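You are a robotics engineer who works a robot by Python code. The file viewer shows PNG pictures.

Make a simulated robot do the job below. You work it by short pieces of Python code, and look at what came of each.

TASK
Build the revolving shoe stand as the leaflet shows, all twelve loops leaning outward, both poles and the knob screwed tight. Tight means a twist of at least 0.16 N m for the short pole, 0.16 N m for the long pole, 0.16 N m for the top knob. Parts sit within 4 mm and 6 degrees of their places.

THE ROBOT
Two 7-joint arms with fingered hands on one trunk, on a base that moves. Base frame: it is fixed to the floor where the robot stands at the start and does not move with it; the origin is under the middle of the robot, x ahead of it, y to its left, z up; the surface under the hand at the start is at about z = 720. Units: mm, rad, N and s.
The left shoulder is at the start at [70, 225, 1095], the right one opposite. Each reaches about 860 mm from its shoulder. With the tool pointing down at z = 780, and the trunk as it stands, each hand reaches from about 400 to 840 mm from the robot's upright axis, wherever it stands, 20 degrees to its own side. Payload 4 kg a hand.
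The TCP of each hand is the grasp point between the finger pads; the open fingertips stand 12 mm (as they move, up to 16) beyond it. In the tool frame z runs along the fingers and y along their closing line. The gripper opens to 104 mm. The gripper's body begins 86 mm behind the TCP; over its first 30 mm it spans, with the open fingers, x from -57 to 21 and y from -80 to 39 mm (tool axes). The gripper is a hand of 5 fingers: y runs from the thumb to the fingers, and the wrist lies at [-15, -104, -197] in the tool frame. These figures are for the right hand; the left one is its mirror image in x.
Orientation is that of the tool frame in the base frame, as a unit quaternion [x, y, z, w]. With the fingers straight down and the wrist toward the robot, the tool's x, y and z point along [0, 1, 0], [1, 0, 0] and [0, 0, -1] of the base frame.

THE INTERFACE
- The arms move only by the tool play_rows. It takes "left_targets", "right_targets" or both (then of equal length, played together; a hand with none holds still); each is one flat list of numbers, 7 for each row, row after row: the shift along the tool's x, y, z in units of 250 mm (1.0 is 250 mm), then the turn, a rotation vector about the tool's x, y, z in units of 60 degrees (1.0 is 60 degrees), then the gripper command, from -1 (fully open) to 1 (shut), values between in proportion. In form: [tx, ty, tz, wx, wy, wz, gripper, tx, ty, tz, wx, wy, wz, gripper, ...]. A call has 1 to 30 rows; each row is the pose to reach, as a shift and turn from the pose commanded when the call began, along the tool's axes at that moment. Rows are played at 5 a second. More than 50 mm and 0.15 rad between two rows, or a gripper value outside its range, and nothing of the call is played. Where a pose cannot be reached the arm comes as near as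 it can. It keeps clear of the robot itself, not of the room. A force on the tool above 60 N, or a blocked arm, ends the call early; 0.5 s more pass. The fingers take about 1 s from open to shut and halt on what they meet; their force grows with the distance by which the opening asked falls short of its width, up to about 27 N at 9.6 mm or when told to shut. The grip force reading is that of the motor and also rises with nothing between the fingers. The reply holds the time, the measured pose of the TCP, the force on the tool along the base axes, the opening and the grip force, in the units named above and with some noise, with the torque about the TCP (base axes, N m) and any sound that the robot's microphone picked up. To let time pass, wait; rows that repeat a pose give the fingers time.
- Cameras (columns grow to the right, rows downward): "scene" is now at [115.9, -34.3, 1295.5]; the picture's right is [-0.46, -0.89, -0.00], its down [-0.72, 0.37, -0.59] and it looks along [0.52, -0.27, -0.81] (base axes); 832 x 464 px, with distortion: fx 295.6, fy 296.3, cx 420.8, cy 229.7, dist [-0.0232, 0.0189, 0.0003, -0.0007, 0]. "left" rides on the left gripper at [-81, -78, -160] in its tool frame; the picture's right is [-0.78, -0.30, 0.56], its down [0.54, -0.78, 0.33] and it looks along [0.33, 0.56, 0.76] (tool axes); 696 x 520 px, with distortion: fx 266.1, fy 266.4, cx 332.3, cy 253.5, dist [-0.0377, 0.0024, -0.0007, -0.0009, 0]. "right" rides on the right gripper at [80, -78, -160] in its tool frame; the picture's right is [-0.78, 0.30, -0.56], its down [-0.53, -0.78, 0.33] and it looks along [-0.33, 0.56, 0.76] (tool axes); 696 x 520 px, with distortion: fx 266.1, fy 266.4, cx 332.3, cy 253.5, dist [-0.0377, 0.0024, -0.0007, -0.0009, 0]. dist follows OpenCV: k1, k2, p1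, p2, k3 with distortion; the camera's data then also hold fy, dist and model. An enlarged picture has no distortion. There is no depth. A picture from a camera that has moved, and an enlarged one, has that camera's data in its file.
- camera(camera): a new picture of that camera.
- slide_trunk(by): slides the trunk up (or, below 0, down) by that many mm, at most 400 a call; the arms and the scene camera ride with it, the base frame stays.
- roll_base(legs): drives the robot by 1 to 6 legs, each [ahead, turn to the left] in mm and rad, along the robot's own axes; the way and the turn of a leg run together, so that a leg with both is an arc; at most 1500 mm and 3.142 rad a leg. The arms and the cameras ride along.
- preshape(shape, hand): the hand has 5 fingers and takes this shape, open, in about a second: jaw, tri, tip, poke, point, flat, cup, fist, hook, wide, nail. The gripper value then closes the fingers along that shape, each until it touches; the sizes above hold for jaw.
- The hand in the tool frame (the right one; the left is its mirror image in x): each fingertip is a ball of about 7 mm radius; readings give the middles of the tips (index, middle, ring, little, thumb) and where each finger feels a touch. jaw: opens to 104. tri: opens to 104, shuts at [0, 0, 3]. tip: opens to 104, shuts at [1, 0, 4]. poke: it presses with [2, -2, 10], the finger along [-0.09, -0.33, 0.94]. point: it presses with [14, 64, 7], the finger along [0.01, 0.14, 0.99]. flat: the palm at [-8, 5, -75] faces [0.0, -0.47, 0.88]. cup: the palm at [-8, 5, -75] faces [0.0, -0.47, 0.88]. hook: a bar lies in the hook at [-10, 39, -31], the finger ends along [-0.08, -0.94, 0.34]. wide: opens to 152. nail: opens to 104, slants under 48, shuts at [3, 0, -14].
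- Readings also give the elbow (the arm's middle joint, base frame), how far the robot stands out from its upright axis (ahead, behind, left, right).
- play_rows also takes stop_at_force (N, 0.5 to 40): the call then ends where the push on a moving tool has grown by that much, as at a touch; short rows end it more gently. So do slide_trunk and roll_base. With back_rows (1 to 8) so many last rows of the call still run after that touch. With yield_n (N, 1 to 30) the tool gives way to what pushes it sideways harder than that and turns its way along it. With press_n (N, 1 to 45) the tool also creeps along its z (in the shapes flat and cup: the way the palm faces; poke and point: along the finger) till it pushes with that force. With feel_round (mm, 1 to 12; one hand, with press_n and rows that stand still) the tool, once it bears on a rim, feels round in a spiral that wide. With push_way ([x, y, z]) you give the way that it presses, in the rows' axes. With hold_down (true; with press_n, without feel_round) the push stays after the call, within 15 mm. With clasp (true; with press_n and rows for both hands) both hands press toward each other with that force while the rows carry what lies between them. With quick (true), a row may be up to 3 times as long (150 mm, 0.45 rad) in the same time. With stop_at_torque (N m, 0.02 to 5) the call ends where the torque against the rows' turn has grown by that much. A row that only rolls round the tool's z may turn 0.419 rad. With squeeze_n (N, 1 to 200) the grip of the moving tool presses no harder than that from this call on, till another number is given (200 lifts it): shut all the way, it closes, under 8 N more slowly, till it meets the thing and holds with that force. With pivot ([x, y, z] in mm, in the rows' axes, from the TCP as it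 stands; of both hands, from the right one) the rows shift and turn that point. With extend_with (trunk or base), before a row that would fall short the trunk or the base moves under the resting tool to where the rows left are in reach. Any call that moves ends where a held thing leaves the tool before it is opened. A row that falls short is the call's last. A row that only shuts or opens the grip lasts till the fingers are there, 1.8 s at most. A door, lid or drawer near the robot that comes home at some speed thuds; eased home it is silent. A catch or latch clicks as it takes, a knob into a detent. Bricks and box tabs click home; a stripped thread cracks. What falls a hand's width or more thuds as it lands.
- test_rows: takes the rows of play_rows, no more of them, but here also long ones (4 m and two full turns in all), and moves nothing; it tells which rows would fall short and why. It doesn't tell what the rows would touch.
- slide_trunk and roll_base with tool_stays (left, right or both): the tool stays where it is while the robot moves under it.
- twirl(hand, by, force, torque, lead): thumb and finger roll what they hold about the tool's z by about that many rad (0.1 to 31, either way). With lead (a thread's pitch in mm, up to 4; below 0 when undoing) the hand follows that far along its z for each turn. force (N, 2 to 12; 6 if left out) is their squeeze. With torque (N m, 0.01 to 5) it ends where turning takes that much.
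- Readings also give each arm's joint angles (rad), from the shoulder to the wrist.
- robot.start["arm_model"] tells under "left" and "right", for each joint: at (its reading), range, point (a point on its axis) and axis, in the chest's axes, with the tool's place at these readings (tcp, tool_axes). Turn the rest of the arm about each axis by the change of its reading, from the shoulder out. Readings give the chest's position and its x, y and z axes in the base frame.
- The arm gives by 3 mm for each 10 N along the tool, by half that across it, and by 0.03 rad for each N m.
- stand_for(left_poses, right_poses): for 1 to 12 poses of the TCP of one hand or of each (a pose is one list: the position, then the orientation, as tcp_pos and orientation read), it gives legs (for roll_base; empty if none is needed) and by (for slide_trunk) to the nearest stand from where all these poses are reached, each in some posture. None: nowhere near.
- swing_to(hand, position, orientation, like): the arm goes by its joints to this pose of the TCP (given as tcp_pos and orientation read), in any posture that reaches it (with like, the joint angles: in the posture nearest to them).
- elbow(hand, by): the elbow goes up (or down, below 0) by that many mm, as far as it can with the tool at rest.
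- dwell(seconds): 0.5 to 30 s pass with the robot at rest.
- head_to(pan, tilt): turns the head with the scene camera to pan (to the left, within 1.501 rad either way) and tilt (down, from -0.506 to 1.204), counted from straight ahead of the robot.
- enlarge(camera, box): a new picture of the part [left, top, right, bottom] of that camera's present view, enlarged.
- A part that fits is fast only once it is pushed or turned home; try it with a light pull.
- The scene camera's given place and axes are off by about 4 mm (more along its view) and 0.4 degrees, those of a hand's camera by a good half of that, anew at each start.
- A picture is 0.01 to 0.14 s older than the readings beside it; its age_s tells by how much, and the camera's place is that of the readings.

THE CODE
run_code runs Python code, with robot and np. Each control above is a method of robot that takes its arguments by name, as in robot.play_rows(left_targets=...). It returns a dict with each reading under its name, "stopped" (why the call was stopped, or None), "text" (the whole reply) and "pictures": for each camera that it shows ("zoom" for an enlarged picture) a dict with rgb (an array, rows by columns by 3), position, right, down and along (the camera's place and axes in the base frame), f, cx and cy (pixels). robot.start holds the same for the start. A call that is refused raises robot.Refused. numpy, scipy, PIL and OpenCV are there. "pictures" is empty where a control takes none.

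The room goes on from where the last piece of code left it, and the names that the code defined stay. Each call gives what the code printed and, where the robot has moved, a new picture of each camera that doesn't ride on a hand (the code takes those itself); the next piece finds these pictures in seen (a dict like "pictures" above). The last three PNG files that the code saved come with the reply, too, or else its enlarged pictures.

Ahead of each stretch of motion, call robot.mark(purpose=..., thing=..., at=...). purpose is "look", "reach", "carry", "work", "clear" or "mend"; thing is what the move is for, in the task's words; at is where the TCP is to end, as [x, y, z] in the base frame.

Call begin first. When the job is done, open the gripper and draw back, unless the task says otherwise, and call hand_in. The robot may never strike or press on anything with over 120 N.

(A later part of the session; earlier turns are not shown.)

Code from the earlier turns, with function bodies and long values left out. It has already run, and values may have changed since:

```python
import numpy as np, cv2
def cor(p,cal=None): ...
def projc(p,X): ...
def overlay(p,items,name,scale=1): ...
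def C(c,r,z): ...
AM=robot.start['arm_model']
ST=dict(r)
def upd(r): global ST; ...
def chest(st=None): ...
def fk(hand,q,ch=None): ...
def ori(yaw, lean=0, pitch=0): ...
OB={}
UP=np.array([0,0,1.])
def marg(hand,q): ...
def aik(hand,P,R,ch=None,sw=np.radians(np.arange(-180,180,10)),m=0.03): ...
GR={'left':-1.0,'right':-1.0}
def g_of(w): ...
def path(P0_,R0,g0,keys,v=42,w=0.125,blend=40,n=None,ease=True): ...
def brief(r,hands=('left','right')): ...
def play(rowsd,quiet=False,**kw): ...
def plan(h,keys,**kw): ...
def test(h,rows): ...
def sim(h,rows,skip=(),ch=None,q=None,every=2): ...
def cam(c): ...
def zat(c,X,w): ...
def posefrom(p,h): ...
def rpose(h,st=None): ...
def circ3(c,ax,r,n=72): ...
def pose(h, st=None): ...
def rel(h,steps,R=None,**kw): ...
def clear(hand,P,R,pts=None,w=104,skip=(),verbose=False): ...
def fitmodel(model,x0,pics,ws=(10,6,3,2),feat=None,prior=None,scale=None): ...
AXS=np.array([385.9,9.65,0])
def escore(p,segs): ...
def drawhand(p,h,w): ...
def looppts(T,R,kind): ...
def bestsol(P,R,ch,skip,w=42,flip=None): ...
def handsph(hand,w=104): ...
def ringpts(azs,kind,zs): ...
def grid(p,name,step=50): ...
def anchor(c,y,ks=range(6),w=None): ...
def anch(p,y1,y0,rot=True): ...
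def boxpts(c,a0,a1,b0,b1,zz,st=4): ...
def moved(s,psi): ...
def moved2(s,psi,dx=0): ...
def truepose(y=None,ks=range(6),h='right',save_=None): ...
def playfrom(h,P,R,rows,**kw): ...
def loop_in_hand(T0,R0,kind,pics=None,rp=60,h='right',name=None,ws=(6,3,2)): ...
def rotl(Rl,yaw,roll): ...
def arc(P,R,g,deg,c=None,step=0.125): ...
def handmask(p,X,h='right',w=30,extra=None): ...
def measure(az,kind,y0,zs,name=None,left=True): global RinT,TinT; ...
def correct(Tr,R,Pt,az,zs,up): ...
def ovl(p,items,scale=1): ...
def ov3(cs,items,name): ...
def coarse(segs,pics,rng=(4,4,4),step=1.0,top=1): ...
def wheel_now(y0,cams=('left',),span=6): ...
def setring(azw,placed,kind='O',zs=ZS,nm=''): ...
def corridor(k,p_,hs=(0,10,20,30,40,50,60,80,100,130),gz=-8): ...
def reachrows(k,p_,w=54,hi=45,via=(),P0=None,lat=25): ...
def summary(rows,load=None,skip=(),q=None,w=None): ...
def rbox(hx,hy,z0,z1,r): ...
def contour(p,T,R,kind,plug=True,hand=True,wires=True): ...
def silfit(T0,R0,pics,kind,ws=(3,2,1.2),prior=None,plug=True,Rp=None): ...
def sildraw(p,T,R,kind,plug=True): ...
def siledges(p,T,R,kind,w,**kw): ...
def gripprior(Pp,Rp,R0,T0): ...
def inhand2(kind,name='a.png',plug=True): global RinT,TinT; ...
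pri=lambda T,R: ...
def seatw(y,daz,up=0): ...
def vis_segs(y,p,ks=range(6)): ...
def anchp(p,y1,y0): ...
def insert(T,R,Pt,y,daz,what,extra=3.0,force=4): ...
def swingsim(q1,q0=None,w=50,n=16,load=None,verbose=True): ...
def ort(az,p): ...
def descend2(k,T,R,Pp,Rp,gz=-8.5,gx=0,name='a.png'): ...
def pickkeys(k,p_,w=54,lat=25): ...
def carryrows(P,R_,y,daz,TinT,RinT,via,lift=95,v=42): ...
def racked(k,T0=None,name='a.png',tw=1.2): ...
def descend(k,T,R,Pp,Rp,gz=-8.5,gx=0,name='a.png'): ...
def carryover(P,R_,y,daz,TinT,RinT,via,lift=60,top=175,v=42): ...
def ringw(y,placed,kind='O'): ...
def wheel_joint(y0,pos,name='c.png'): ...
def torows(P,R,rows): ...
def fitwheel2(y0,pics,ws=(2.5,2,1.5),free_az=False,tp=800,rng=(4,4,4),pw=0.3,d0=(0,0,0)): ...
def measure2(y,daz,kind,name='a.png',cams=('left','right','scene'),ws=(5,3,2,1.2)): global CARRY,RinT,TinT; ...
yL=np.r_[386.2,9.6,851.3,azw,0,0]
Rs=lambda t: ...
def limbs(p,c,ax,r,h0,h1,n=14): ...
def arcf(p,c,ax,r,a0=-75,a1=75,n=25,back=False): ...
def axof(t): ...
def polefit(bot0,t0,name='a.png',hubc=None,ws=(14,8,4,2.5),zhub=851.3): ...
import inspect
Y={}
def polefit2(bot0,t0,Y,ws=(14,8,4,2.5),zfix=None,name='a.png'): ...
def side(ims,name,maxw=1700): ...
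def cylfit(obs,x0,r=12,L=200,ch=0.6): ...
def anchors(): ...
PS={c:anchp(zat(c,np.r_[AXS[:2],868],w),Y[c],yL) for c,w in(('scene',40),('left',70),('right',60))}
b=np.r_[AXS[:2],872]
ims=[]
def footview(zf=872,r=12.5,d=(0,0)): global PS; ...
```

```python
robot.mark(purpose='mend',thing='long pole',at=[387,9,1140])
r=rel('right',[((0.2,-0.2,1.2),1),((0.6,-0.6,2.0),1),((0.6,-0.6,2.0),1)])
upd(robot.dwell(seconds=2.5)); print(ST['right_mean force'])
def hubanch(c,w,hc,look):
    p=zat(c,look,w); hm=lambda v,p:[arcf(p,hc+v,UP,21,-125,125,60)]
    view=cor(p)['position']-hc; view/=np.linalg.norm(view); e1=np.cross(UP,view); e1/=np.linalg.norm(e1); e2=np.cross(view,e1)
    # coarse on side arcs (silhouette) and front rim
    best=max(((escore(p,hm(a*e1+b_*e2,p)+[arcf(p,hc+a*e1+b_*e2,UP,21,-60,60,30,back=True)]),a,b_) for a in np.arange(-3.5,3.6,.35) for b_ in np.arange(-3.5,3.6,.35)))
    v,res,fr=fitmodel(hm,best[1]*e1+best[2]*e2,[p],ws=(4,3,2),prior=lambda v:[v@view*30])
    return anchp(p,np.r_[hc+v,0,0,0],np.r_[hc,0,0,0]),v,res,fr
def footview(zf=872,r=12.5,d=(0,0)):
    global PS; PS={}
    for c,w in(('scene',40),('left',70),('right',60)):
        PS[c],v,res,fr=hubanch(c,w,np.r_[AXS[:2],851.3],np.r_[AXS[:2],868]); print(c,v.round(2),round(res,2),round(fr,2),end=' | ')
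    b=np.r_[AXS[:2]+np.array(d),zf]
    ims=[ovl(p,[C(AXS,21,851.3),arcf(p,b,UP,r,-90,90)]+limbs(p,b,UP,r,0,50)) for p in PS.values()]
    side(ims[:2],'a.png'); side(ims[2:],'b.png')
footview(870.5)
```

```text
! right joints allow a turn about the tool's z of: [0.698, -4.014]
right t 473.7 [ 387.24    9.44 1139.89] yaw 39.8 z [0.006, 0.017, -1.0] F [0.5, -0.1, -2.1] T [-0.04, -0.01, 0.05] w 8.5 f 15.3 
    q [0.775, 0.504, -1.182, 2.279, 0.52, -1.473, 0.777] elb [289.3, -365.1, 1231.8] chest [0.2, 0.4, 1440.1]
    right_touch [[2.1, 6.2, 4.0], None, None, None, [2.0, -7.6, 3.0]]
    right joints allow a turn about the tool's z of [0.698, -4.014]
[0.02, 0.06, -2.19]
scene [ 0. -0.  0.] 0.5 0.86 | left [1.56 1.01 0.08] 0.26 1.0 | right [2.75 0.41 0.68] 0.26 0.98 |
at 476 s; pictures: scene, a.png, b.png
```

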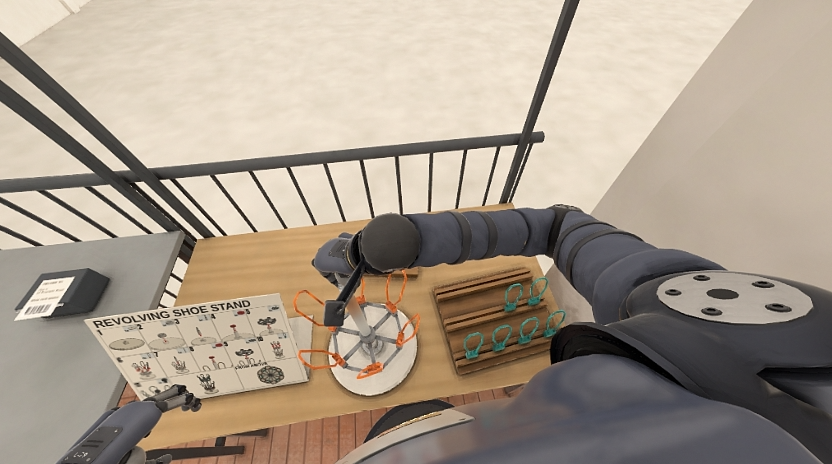

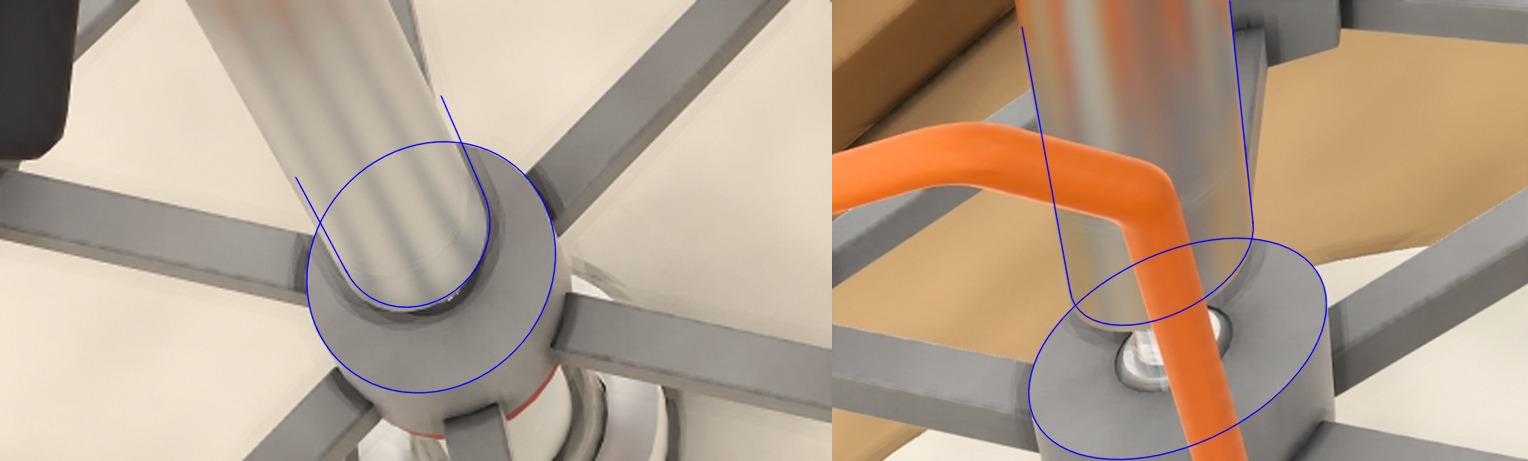

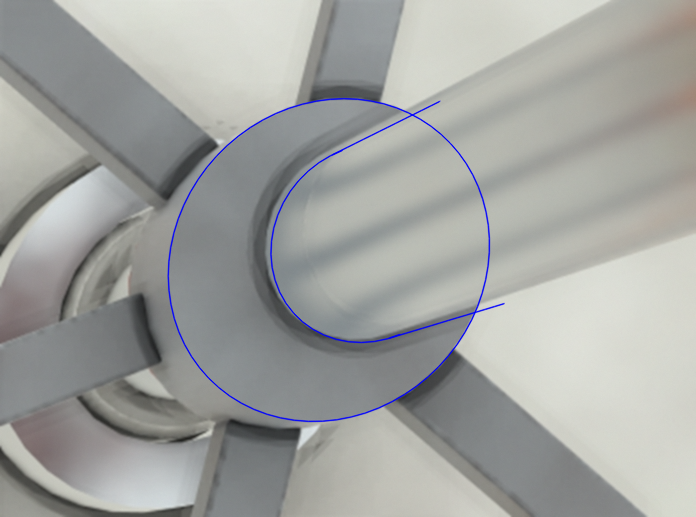

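```python
robot.mark(purpose='carry',thing='long pole',at=[387,9,1129])
r=rel('right',[((0.15,-0.2,0),1),((0.3,-0.4,0),1),((0.45,-0.6,-0.2),1),((0.55,-0.75,-0.6),1),((0.55,-0.75,-1.4),1),((0.55,-0.75,-2.6),1),((0.55,-0.75,-4.5),1),((0.3,-0.6,-7),1),((0,-0.4,-10),1),((-0.3,-0.2,-13),1)],stop_at_force=3.5)
footview(870.5-(1139.9-pose('right')[0][2]))
```

```text
STOPPED: stopped in row 9 (right hand): the force on the tool changed by as much as was asked; the commanded pose now lies on the row's line, as far along as the tool got
  ! right joints allow a turn about the tool's z of: [0.698, -4.014]
  ! stopped in row 9 (right hand): the force on the tool changed by as much as was asked; the commanded pose now lies on the row's line, as far along as the tool got
right t 478.5 [ 388.25    6.93 1136.47] yaw 39.9 z [0.005, 0.017, -1.0] F [1.3, 0.0, -2.2] T [0.03, 0.0, 0.01] w 8.6 f 15.1 
    q [0.77, 0.51, -1.183, 2.276, 0.517, -1.464, 0.771] elb [288.3, -364.8, 1232.7] chest [1.4, 0.5, 1438.5]
    right_touch [[1.8, 6.4, 3.9], None, None, None, [2.0, -7.4, 2.5]]
    right joints allow a turn about the tool's z of [0.698, -4.014]
scene [0. 0. 0.] 0.5 0.88 | left [1.47 0.93 0.08] 0.29 0.98 | right [ 1.92 -1.43  0.5 ] 0.27 0.96 |
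at 478 s; pictures: scene, a.png, b.png
```

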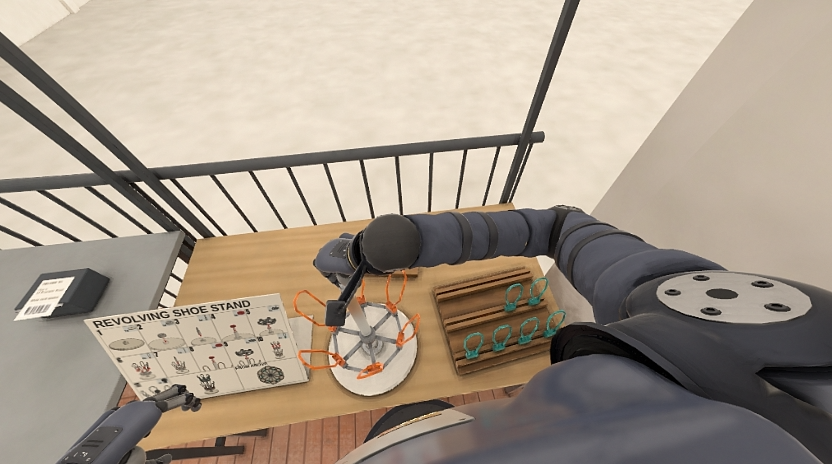

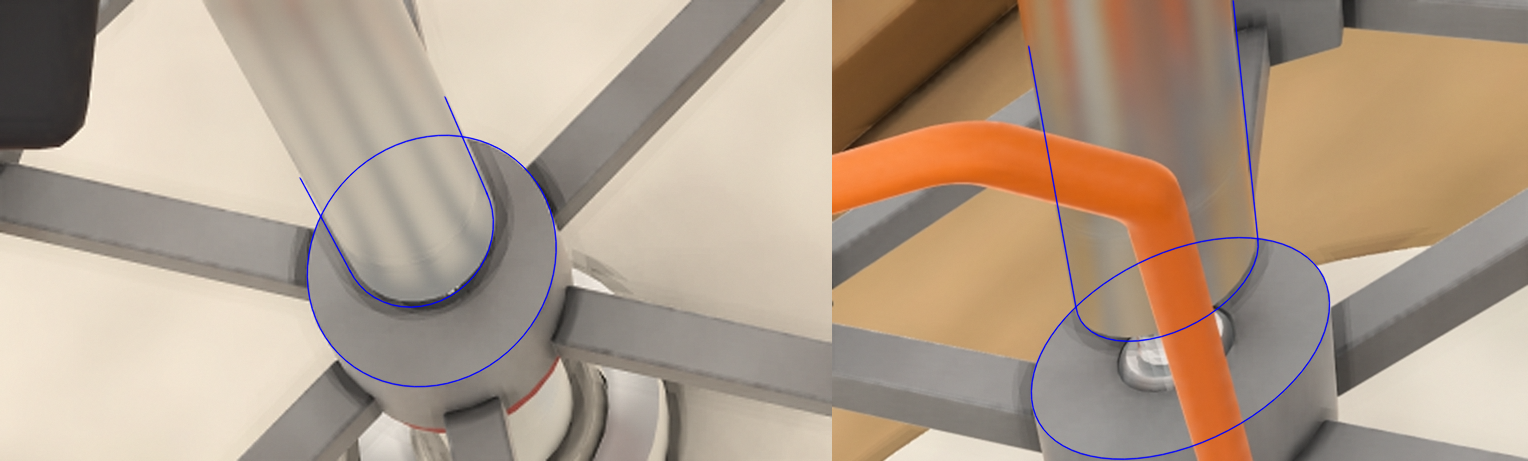

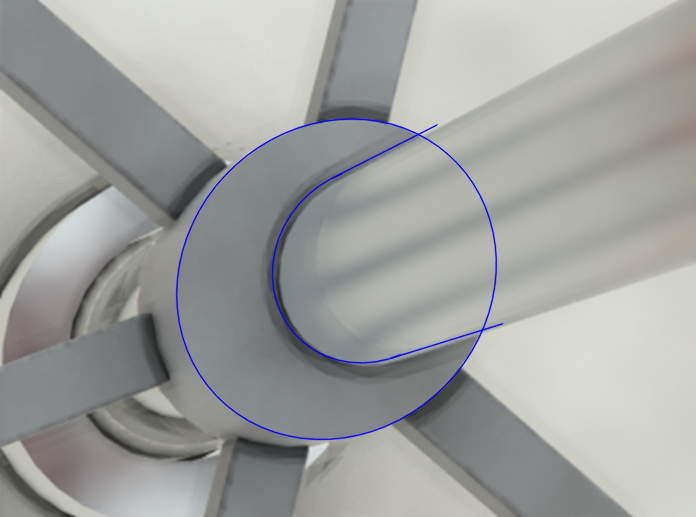

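```python
r=rel('right',[((-0.3,0.15,-1),1),((-0.6,0.4,-2.5),1),((-0.9,0.8,-4.5),1),((-1.2,1.2,-7),1),((-1.5,1.6,-9.5),1),((-1.5,1.6,-11),1)],stop_at_force=5)
footview(870.5-(1139.9-pose('right')[0][2]))
```

```text
STOPPED: stopped in row 6 (right hand): the force on the tool changed by as much as was asked; the commanded pose now lies on the row's line, as far along as the tool got
  ! right joints allow a turn about the tool's z of: [0.698, -4.014]
  ! stopped in row 6 (right hand): the force on the tool changed by as much as was asked; the commanded pose now lies on the row's line, as far along as the tool got
right t 480.3 [ 388.27    7.53 1128.56] yaw 39.8 z [0.006, 0.017, -1.0] F [1.5, -1.4, -2.8] T [-0.02, -0.02, 0.0] w 8.5 f 14.7 
    q [0.752, 0.513, -1.194, 2.267, 0.492, -1.443, 0.77] elb [283.7, -370.8, 1227.5] chest [1.3, 0.1, 1438.5]
    right_touch [[1.8, 7.7, 3.6], None, None, None, [0.8, -8.4, 2.0]]
    right joints allow a turn about the tool's z of [0.698, -4.014]
scene [0. 0. 0.] 0.75 0.91 | left [1.56 0.99 0.09] 0.32 0.98 | right [2.14 0.05 0.55] 0.28 0.98 |
at 480 s; pictures: scene, a.png, b.png
```

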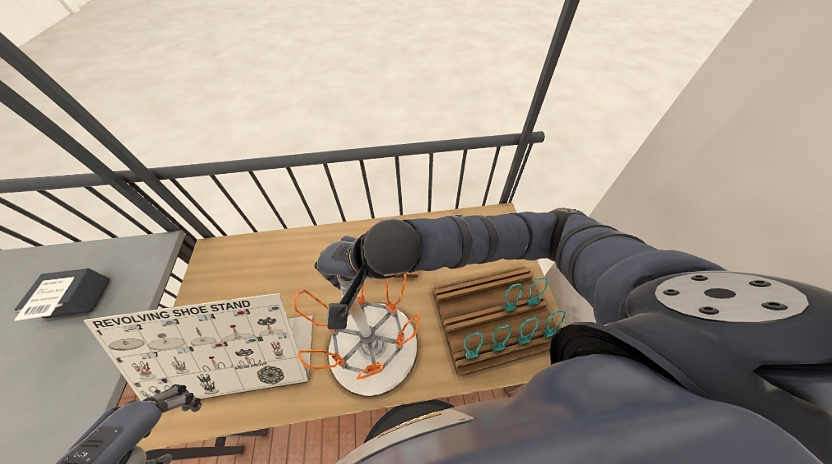

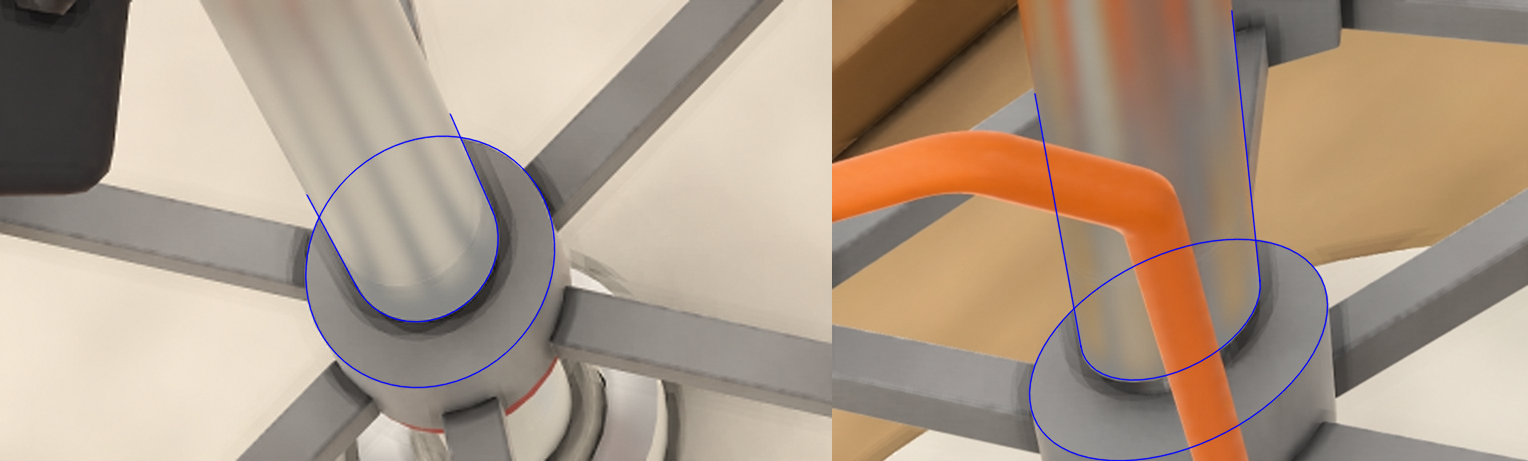

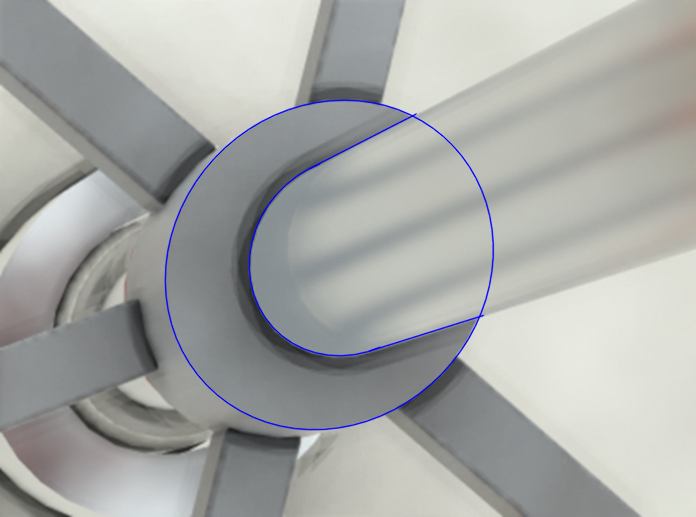

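```python
robot.mark(purpose='work',thing='long pole',at=[388,7.5,1122])
r=upd(robot.twirl(hand='right',by=16,force=8,torque=0.24,lead=1.5)); brief(r,['right'])
footview(855.5)
```

```text
! fingers rolled: 16.04
  ! strokes: 21
right t 522.1 [ 385.78    9.26 1125.95] yaw 39.8 z [0.006, 0.017, -1.0] F [0.1, 0.4, 0.3] T [0.03, 0.03, 0.01] w 18.0 f 0.0 
    q [0.745, 0.511, -1.199, 2.264, 0.483, -1.438, 0.77] elb [281.6, -367.0, 1227.8] chest [0.3, -0.6, 1439.7]
scene [ 0. -0.  0.] 0.5 0.96 | left [1.55 1.   0.08] 0.23 0.92 | right [2.34 0.2  0.61] 0.26 0.96 |
at 522 s; pictures: scene, a.png, b.png
```

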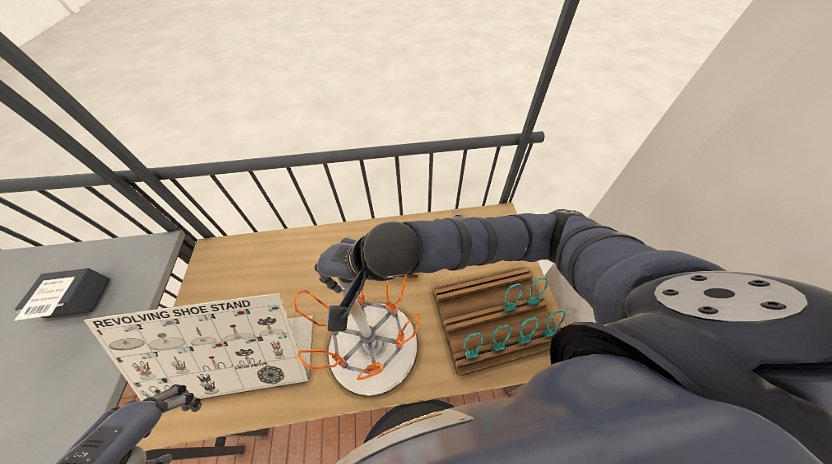

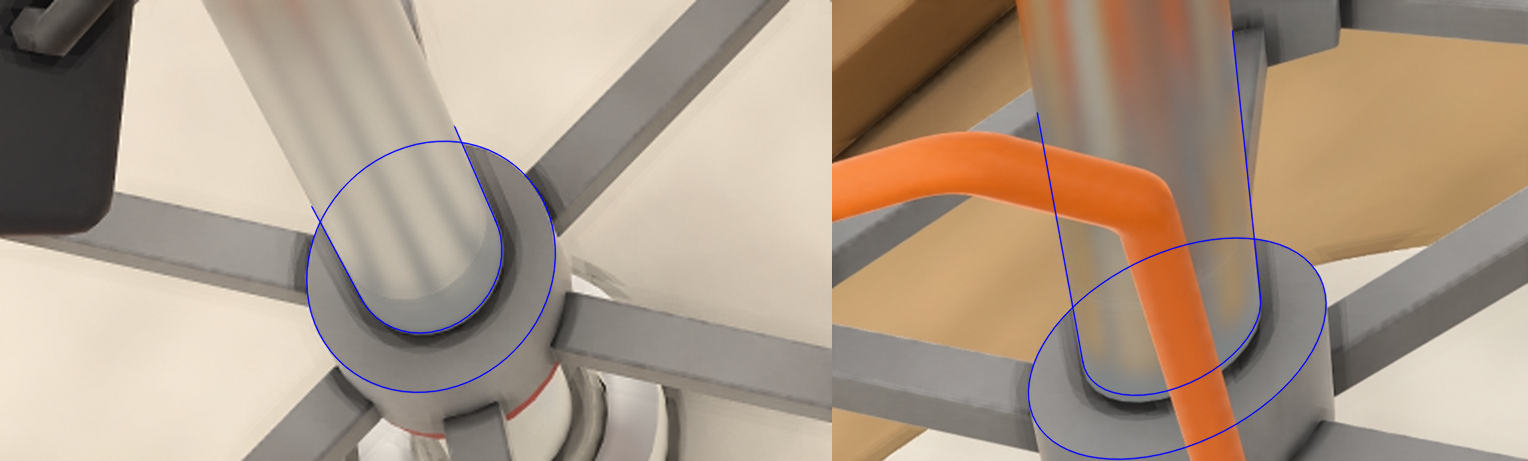

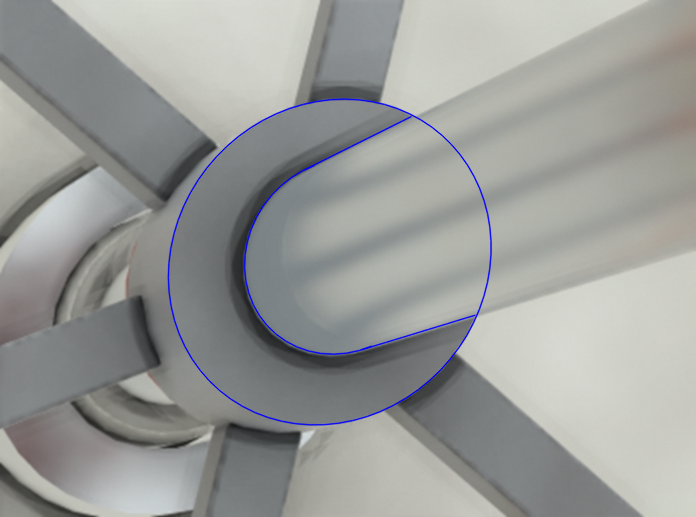

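```python
r=upd(robot.twirl(hand='right',by=12,force=8,torque=0.24,lead=1.5)); brief(r,['right'])
footview(853)
```

```text
! fingers rolled: 11.99
  ! strokes: 12
right t 587.9 [ 389.91   10.81 1123.18] yaw -170.2 z [0.009, 0.012, -1.0] F [-0.7, 0.2, -0.6] T [-0.02, -0.02, 0.02] w 19.2 f 0.1 
    q [1.101, 0.129, -1.307, 1.442, 1.677, -1.955, -1.93] elb [366.7, -244.3, 1295.9] chest [0.2, -0.5, 1439.6]
    right_mean force [-0.2, -0.35, 0.06]
scene [0. 0. 0.] 0.5 0.96 | left [1.57 0.96 0.12] 0.23 0.96 | right [-2.95 -0.04  0.64] 0.28 0.98 |
at 588 s; pictures: scene, a.png, b.png
```

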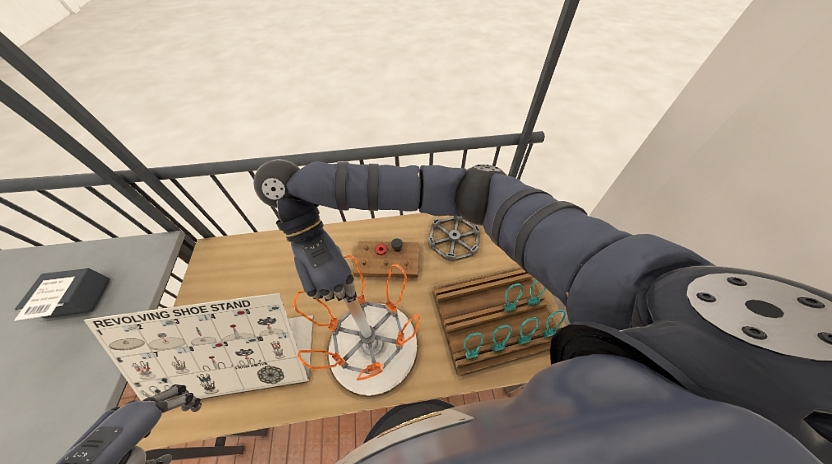

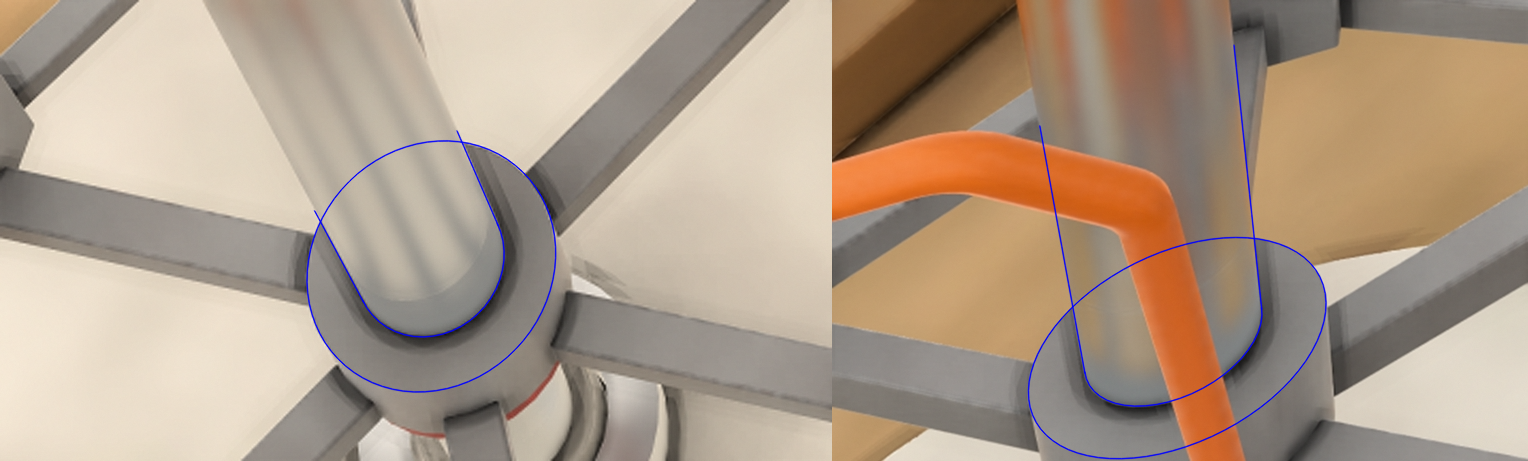

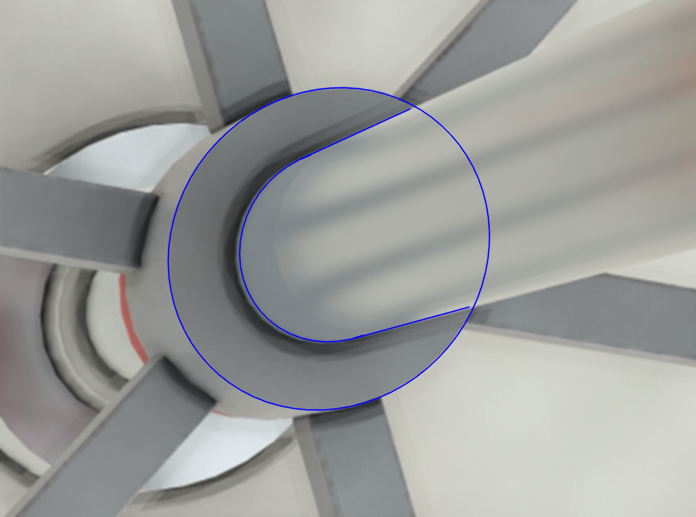

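```python
GR['right']=g_of(19)
P,R=pose('right')
A=np.r_[386,9.5,0]
rows1=plan('right',[(A+UP*1130,ori(-150),g_of(70),10),(A+UP*1134,ori(-110),g_of(80))],w=0.14)
rows2=path(*rows1[-1],[(A+UP*1120,ori(-40),g_of(70),10),(A+UP*1079,ori(20),g_of(44))],w=0.14)
q=sim('right',rows1+rows2,skip=('stud',),every=3)
test('right',rows1+rows2);
```

```text
0 [ 389.   11. 1124.] e0 [ 1.11  0.12 -1.32  1.44  1.68 -1.97 -1.96] [ 370. -241. 1297.] [(139, 'ring', 'thumb'), (219, 'leaflet', 'thumb')]
3 [ 386.   10. 1130.] e0 [ 1.27  0.06 -1.54  1.43  1.76 -1.98 -2.24] [ 389. -222. 1342.] [(130, 'ring', 'finger'), (205, 'leaflet', 'thumb')]
6 [ 386.   10. 1133.] e0 [ 1.39 -0.   -1.7   1.48  1.74 -1.98 -2.56] [ 397. -200. 1379.] [(129, 'ring', 'finger'), (203, 'leaflet', 'thumb')]
9 [ 386.   10. 1134.] e0 [ 1.44 -0.03 -1.76  1.54  1.69 -1.98 -2.73] [ 398. -192. 1393.] [(128, 'ring', 'finger'), (205, 'leaflet', 'thumb')]
12 [ 386.   10. 1131.] e0 [ 1.47 -0.04 -1.81  1.62  1.59 -1.97 -2.92] [ 399. -186. 1401.] [(128, 'ring', 'finger'), (209, 'leaflet', 'thumb')]
15 [ 386.   10. 1126.] e35 [ 1.78 -0.06 -2.1   1.84  1.63 -1.63 -2.97] [ 396. -184. 1498.] [(125, 'ring', 'thumb'), (218, 'leaflet', 'thumb')]
18 [ 386.   10. 1122.] e43 [ 1.88 -0.06 -2.22  2.12  1.34 -1.48 -2.97] [ 389. -185. 1527.] [(122, 'ring', 'finger'), (230, 'leaflet', 'thumb')]
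21 [ 386.   10. 1109.] e60 [ 1.96 -0.06 -2.51  2.38  0.71 -1.24 -2.97] [ 383. -189. 1549.] [(118, 'ring', 'finger'), (214, 'leaflet', 'finger')]
24 [ 386.   10. 1093.] e85 [ 2.16 -0.06 -2.54  2.39  0.17 -0.84 -2.97] [ 355. -190. 1608.] [(111, 'ring', 'thumb'), (196, 'leaflet', 'finger')]
27 [ 386.   10. 1081.] e118 [ 2.25 -0.06 -2.54  2.48  0.13 -0.94 -2.97] [ 339. -190. 1633.] [(108, 'ring', 'finger'), (187, 'leaflet', 'finger')]
28 [ 386.   10. 1079.] e133 [ 2.31 -0.06 -2.54  2.48  0.06 -0.81 -2.97] [ 325. -190. 1650.] [(107, 'ring', 'finger'), (186, 'leaflet', 'finger')]
right hand would fall short: row 15, 16, 17, 18, 19, 20, 21, 22, 23, 24, 25, 26, 27, 28, 29 (row 15: joint 6, 7 at its end (1 is at the shoulder); short by 2.0 mm and 0.14 rad; another posture of the arm reaches the last pose; with extend_with the robot looks for a place from which the rows are in reach)
right fingertips at the last pose, as now bent (base frame): [[404.0, 18.0, 1076.0], [386.0, 2.0, 1139.0], [390.0, -15.0, 1145.0], [393.0, -26.0, 1149.0], [375.0, 5.0, 1078.0]]
at 588 s; pictures: scene
```

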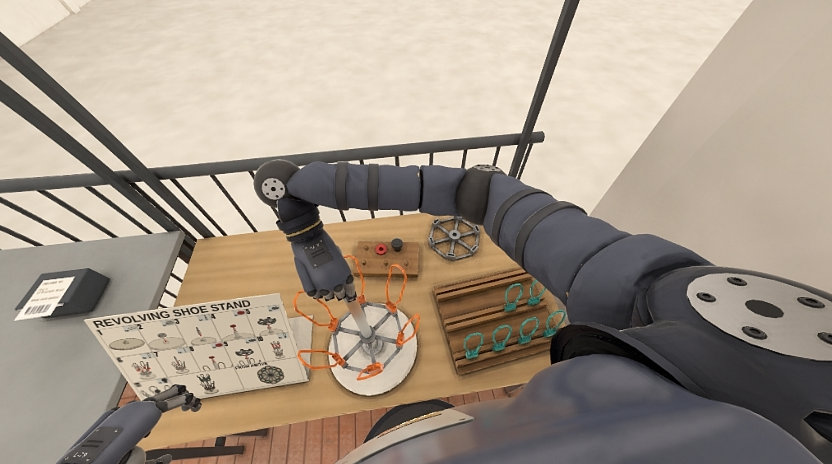

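```python
P,R=pose('right')
pr=zat('right',P-UP*10,300); ps=zat('scene',np.r_[AXS[:2],1105],90)
def longmodel(c,ax=UP,r=12.5): return [circ3(c+ax*h,ax,rr) for rr,h in[(r,238),(8,238),(8,273),(5,273),(5,288.5)]]
c0=np.r_[AXS[:2],853]
side([ovl(pr,longmodel(c0)),ovl(ps,longmodel(c0))],'a.png')
print(P,posefrom(pr,'right')[0],rpose('right')[0],fk('right',ST['right_joint angles'])[0])
```

```text
[ 389.91   10.81 1123.18] [ 389.92    9.99 1122.74] [ 389.8   11.6 1123.5] [ 390.02   11.04 1123.44]
at 588 s; pictures: a.png
```

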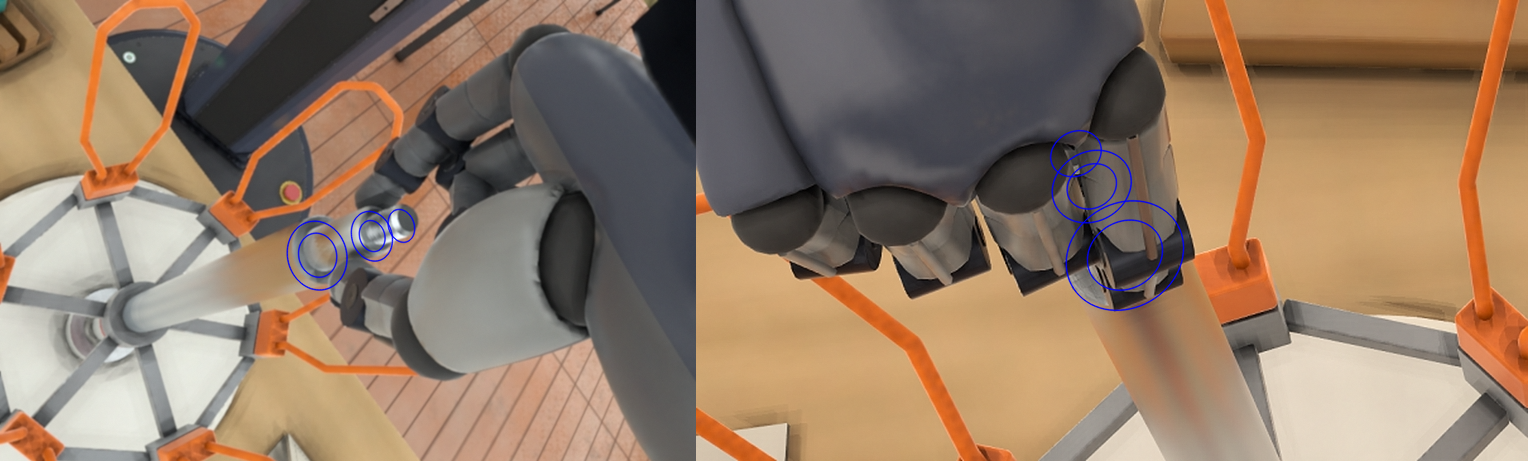

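```python
robot.mark(purpose='reach',thing='long pole',at=[385,9.8,1079])
A=np.r_[385,9.8,0]
play({'right':plan('right',[(A+UP*1129,ori(188),g_of(75))],n=3,ease=False)},quiet=True)
r=upd(robot.preshape(shape='tri',hand='right')); GR['right']=-1
rows=plan('right',[(A+UP*1079,ori(180),g_of(42))],v=20)
play({'right':rows}); print(ST['right_fingertips'])
P,R=pose('right'); pr=zat('right',P-UP*10,300); ps=zat('scene',np.r_[AXS[:2],1080],90)
side([ovl(pr,longmodel(c0)),ovl(ps,longmodel(c0))],'a.png')
```

```text
! right joints allow a turn about the tool's z of: [3.316, -1.571]
right t 592.0 [ 383.24    9.83 1077.84] yaw 179.7 z [-0.002, -0.002, -1.0] F [0.2, 0.4, -0.3] T [0.04, -0.03, 0.02] w 46.6 f 0.0 
    q [1.138, 0.185, -1.489, 1.419, 1.766, -1.71, -1.868] elb [372.0, -260.6, 1303.8] chest [0.4, -0.9, 1439.7]
    right joints allow a turn about the tool's z of [3.316, -1.571]
[[9.1, 29.5, 5.0], [-8.0, 30.5, 4.6], [-25.2, -7.4, -55.6], [-35.6, -7.5, -61.9], [0.1, -30.6, 3.7]]
at 592 s; pictures: scene, a.png
```

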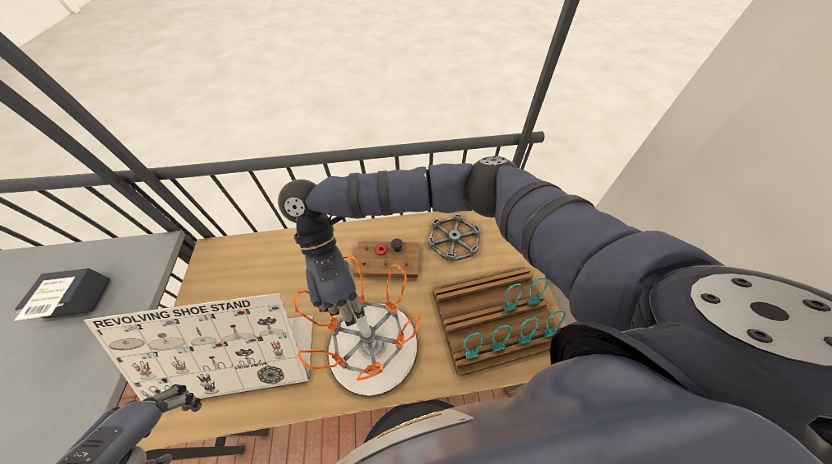

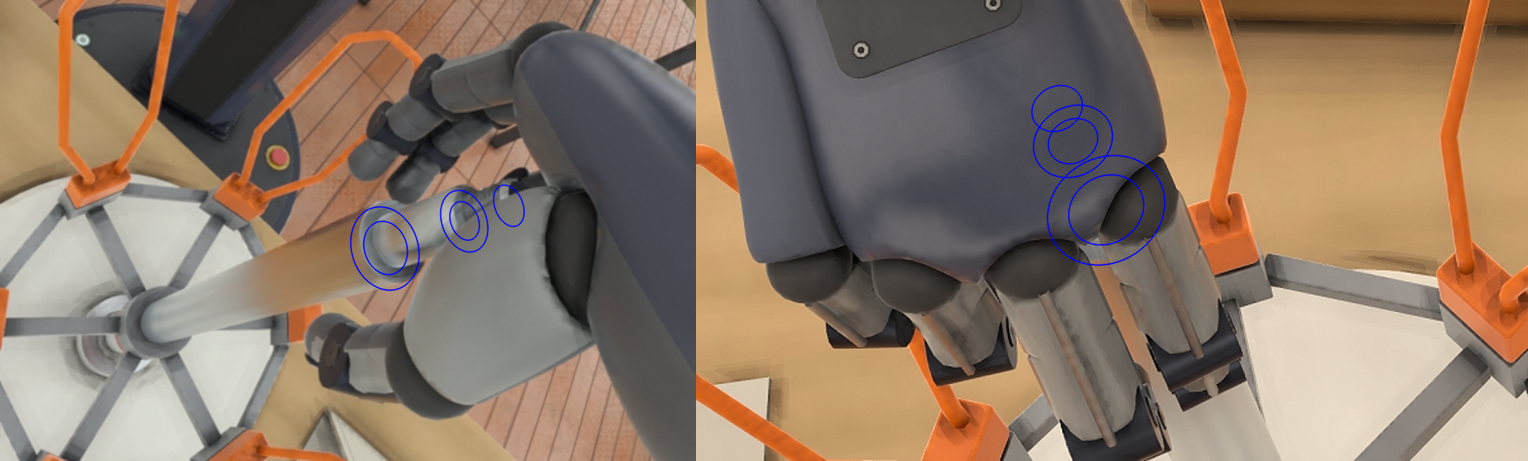

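```python
robot.mark(purpose='work',thing='long pole',at=[384.5,9.8,1078])
r=rel('right',[((1.2,0,0),g_of(32)),((1.2,0,0),1)],squeeze_n=200)
r=rel('right',[((0,0,0),1,(0,0,-0.035*(i+1))) for i in range(26)],stop_at_torque=0.25)
```

```text
! right joints allow a turn about the tool's z of: [3.665, -1.571]
right t 593.5 [ 384.46   10.12 1077.42] yaw 179.8 z [-0.001, -0.001, -1.0] F [-0.2, 1.0, 0.7] T [0.0, 0.03, 0.01] w 19.1 f 18.4 
    q [1.138, 0.183, -1.489, 1.415, 1.765, -1.712, -1.873] elb [372.0, -260.6, 1303.8] chest [0.4, -0.7, 1439.6]
    right_touch [[5.6, 10.8, 4.0], [-6.3, 9.8, 2.5], None, None, [0.5, -12.9, 1.6]]
    right joints allow a turn about the tool's z of [3.665, -1.571]
STOPPED: stopped in row 20 (right hand): the torque grew by the amount asked; the commanded pose is now the measured one
  ! right joints allow a turn about the tool's z of: [2.793, -2.094]
  ! stopped in row 20 (right hand): the torque grew by the amount asked; the commanded pose is now the measured one
right t 600.2 [ 385.16    8.96 1078.13] yaw 144.3 z [-0.003, 0.006, -1.0] F [0.2, 0.5, -0.6] T [0.04, 0.02, 0.26] w 14.4 f 27.5 
    q [1.056, 0.372, -1.396, 1.593, 1.731, -1.405, -1.384] elb [348.9, -321.3, 1288.1] chest [-0.5, 0.1, 1441.1]
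    right_touch [[6.8, 10.9, 4.6], [-7.9, 8.4, 4.0], None, None, [-2.8, -11.7, 2.3]]
    right joints allow a turn about the tool's z of [2.793, -2.094]
at 600 s; pictures: scene
```

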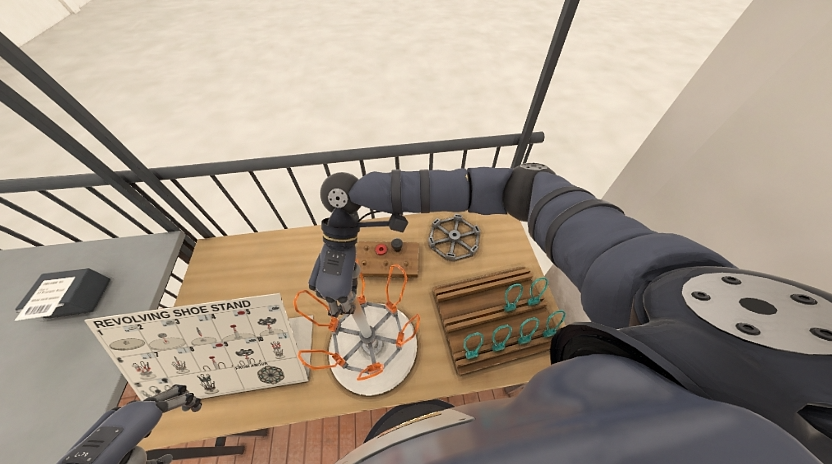

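```python
OB['pole']=np.array([[AXS[0],AXS[1],z] for z in np.arange(853,1143,8.)])
OB.pop('stud',None)
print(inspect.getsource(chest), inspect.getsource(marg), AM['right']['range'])
cp,cR=chest()
def best(P,R,dz,skip=('pole',),w=50):
    ch=(cp+UP*dz,cR); out=[]
    for q,pts,t in aik('right',P,R,ch):
        out.append((round(marg('right',q),2),clear('right',P,R,pts,w,skip)[0],q.round(2),pts[3].round(),t))
    return sorted(out,key=lambda o:-o[0])
for dz in (-100,-145,-180,-220):
    for nm,P in (('washer',np.array([685.3,-118.5,738])),('wheel',np.array([642.3,-390.6,742])),('top',np.r_[AXS[:2],1175]),('place',np.r_[AXS[:2],1120])):
        print(dz,nm,[(yw,(lambda b:(b[0][0],b[0][1][0]) if b else None)(best(P,ori(yw),dz,('pole','knob')))) for yw in (-30,0,30,60,90,120)])
```

```text
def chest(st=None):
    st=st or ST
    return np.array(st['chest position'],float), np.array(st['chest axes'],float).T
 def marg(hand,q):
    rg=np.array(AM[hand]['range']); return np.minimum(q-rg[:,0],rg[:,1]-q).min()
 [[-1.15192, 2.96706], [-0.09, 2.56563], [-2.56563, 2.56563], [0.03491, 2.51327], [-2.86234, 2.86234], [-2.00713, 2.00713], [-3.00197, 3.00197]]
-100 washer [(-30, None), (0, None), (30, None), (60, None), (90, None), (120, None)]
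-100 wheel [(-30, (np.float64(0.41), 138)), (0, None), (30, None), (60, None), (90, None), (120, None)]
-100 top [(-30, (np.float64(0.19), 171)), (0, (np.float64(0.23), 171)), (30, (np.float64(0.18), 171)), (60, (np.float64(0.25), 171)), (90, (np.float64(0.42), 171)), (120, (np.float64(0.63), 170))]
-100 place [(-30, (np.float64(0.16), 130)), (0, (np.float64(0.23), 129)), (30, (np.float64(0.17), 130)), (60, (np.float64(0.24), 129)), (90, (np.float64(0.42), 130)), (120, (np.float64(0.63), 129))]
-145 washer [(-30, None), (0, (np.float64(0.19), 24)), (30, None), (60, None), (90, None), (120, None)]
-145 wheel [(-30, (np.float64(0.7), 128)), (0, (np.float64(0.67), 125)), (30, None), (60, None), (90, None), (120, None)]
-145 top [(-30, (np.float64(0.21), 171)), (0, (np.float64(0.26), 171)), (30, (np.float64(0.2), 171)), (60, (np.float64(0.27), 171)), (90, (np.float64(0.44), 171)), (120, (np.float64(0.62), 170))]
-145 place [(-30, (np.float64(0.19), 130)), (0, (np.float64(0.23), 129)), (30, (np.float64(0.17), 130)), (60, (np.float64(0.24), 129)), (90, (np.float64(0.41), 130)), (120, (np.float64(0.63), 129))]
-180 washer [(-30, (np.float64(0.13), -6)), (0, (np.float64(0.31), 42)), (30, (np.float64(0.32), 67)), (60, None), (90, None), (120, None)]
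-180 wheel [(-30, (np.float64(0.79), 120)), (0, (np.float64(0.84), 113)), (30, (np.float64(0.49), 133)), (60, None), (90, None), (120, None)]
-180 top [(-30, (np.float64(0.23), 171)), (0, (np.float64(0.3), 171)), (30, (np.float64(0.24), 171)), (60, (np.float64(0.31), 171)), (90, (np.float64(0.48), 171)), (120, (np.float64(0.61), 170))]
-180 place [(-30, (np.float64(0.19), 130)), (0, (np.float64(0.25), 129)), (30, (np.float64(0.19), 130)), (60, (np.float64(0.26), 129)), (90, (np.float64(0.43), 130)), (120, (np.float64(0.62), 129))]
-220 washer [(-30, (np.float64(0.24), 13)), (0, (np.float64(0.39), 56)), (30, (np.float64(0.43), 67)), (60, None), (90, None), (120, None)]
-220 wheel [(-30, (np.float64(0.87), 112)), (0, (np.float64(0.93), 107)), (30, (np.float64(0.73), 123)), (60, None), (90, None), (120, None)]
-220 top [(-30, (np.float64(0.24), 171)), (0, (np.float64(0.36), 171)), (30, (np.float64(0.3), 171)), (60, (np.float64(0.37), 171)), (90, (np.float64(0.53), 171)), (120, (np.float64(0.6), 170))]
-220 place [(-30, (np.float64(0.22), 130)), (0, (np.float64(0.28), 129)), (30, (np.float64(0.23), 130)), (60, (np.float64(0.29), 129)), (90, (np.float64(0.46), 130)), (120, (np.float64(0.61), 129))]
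at 600 s; pictures: none, as the robot has not moved
```

```python
P,R=pose('right')
WA=np.array([685.3,-118.5,751.])
rows1=plan('right',[(P+UP*8,R,g_of(55),3),(np.r_[P[:2],1178],ori(130),g_of(55),25),(np.array([590,-95,1130.]),ori(25),g_of(55))],w=0.14)
q=sim('right',rows1,every=3); test('right',rows1)
ch=(cp-UP*210,cR)
P1=rows1[-1][0]-UP*210
rows2=path(P1,ori(25),g_of(48),[(np.r_[WA[:2],830],None,None),(np.r_[WA[:2],738],None,None)])
q2=sim('right',rows2,ch=ch,q=q)
pl=cam('left'); print(projc(pl,np.r_[AXS[:2],1130])); overlay(pl,longmodel(c0),'a.png',1)
```

```text
0 [ 385.    9. 1092.] e0 [ 1.07  0.38 -1.38  1.62  1.74 -1.41 -1.35] [ 350. -325. 1295.] [(5, 'pole', 'finger'), (110, 'ring', 'finger')]
3 [ 394.    4. 1176.] e0 [ 1.17  0.49 -1.28  1.8   1.76 -1.35 -0.95] [ 353. -358. 1329.] [(21, 'pole', 'finger'), (166, 'ring', 'thumb')]
6 [ 440.  -19. 1165.] e0 [ 1.14  0.6  -1.27  1.82  1.63 -1.18 -0.68] [ 333. -392. 1329.] [(25, 'pole', 'finger'), (140, 'ring', 'thumb')]
9 [ 487.  -43. 1154.] e0 [ 1.12  0.68 -1.27  1.82  1.43 -1.04 -0.32] [ 319. -413. 1330.] [(82, 'pole', 'finger'), (119, 'ring', 'finger')]
12 [ 533.  -66. 1143.] e0 [ 1.1   0.7  -1.27  1.8   1.15 -0.99  0.12] [ 314. -419. 1327.] [(112, 'ring', 'finger'), (143, 'pole', 'thumb')]
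15 [ 577.  -88. 1133.] e0 [ 1.08  0.66 -1.26  1.74  0.88 -1.06  0.54] [ 317. -410. 1319.] [(131, 'ring', 'thumb'), (152, 'pole', 'cam')]
17 [ 590.  -95. 1130.] e0 [ 1.07  0.64 -1.25  1.71  0.81 -1.09  0.65] [ 319. -404. 1316.] [(136, 'ring', 'thumb'), (156, 'pole', 'cam')]
every row is in reach
right fingertips at the last pose, as now bent (base frame): [[599.0, -83.0, 1127.0], [605.0, -101.0, 1128.0], [596.0, -121.0, 1197.0], [600.0, -132.0, 1202.0], [575.0, -105.0, 1129.0]]
0 [599. -97. 911.] e0 [ 1.07  0.63 -1.25  1.66  0.82 -1.06  0.62] [ 321. -400. 1104.] [(45, 'ring', 'cam'), (76, 'pole', 'cam')]
2 [ 646. -109.  867.] e0 [ 1.05  0.55 -1.27  1.39  0.86 -0.91  0.47] [ 330. -376. 1092.] [(29, 'ring', 'cam'), (80, 'knob', 'finger')]
4 [ 684. -118.  805.] e0 [ 1.02  0.42 -1.29  1.05  0.95 -0.73  0.27] [ 340. -337. 1075.] [(18, 'knob', 'thumb'), (45, 'ring', 'cam')]
6 [ 685. -118.  749.] e0 [ 0.96  0.33 -1.3   0.86  0.99 -0.6   0.17] [ 338. -310. 1054.] [(13, 'knob', 'thumb'), (60, 'ring', 'cam')]
7 [ 685. -118.  738.] e0 [ 0.95  0.31 -1.3   0.81  1.01 -0.58  0.13] [ 338. -302. 1051.] [(6, 'knob', 'finger'), (63, 'ring', 'cam')]
[ 435.37 -154.48]
at 600 s; pictures: scene, a.png
```

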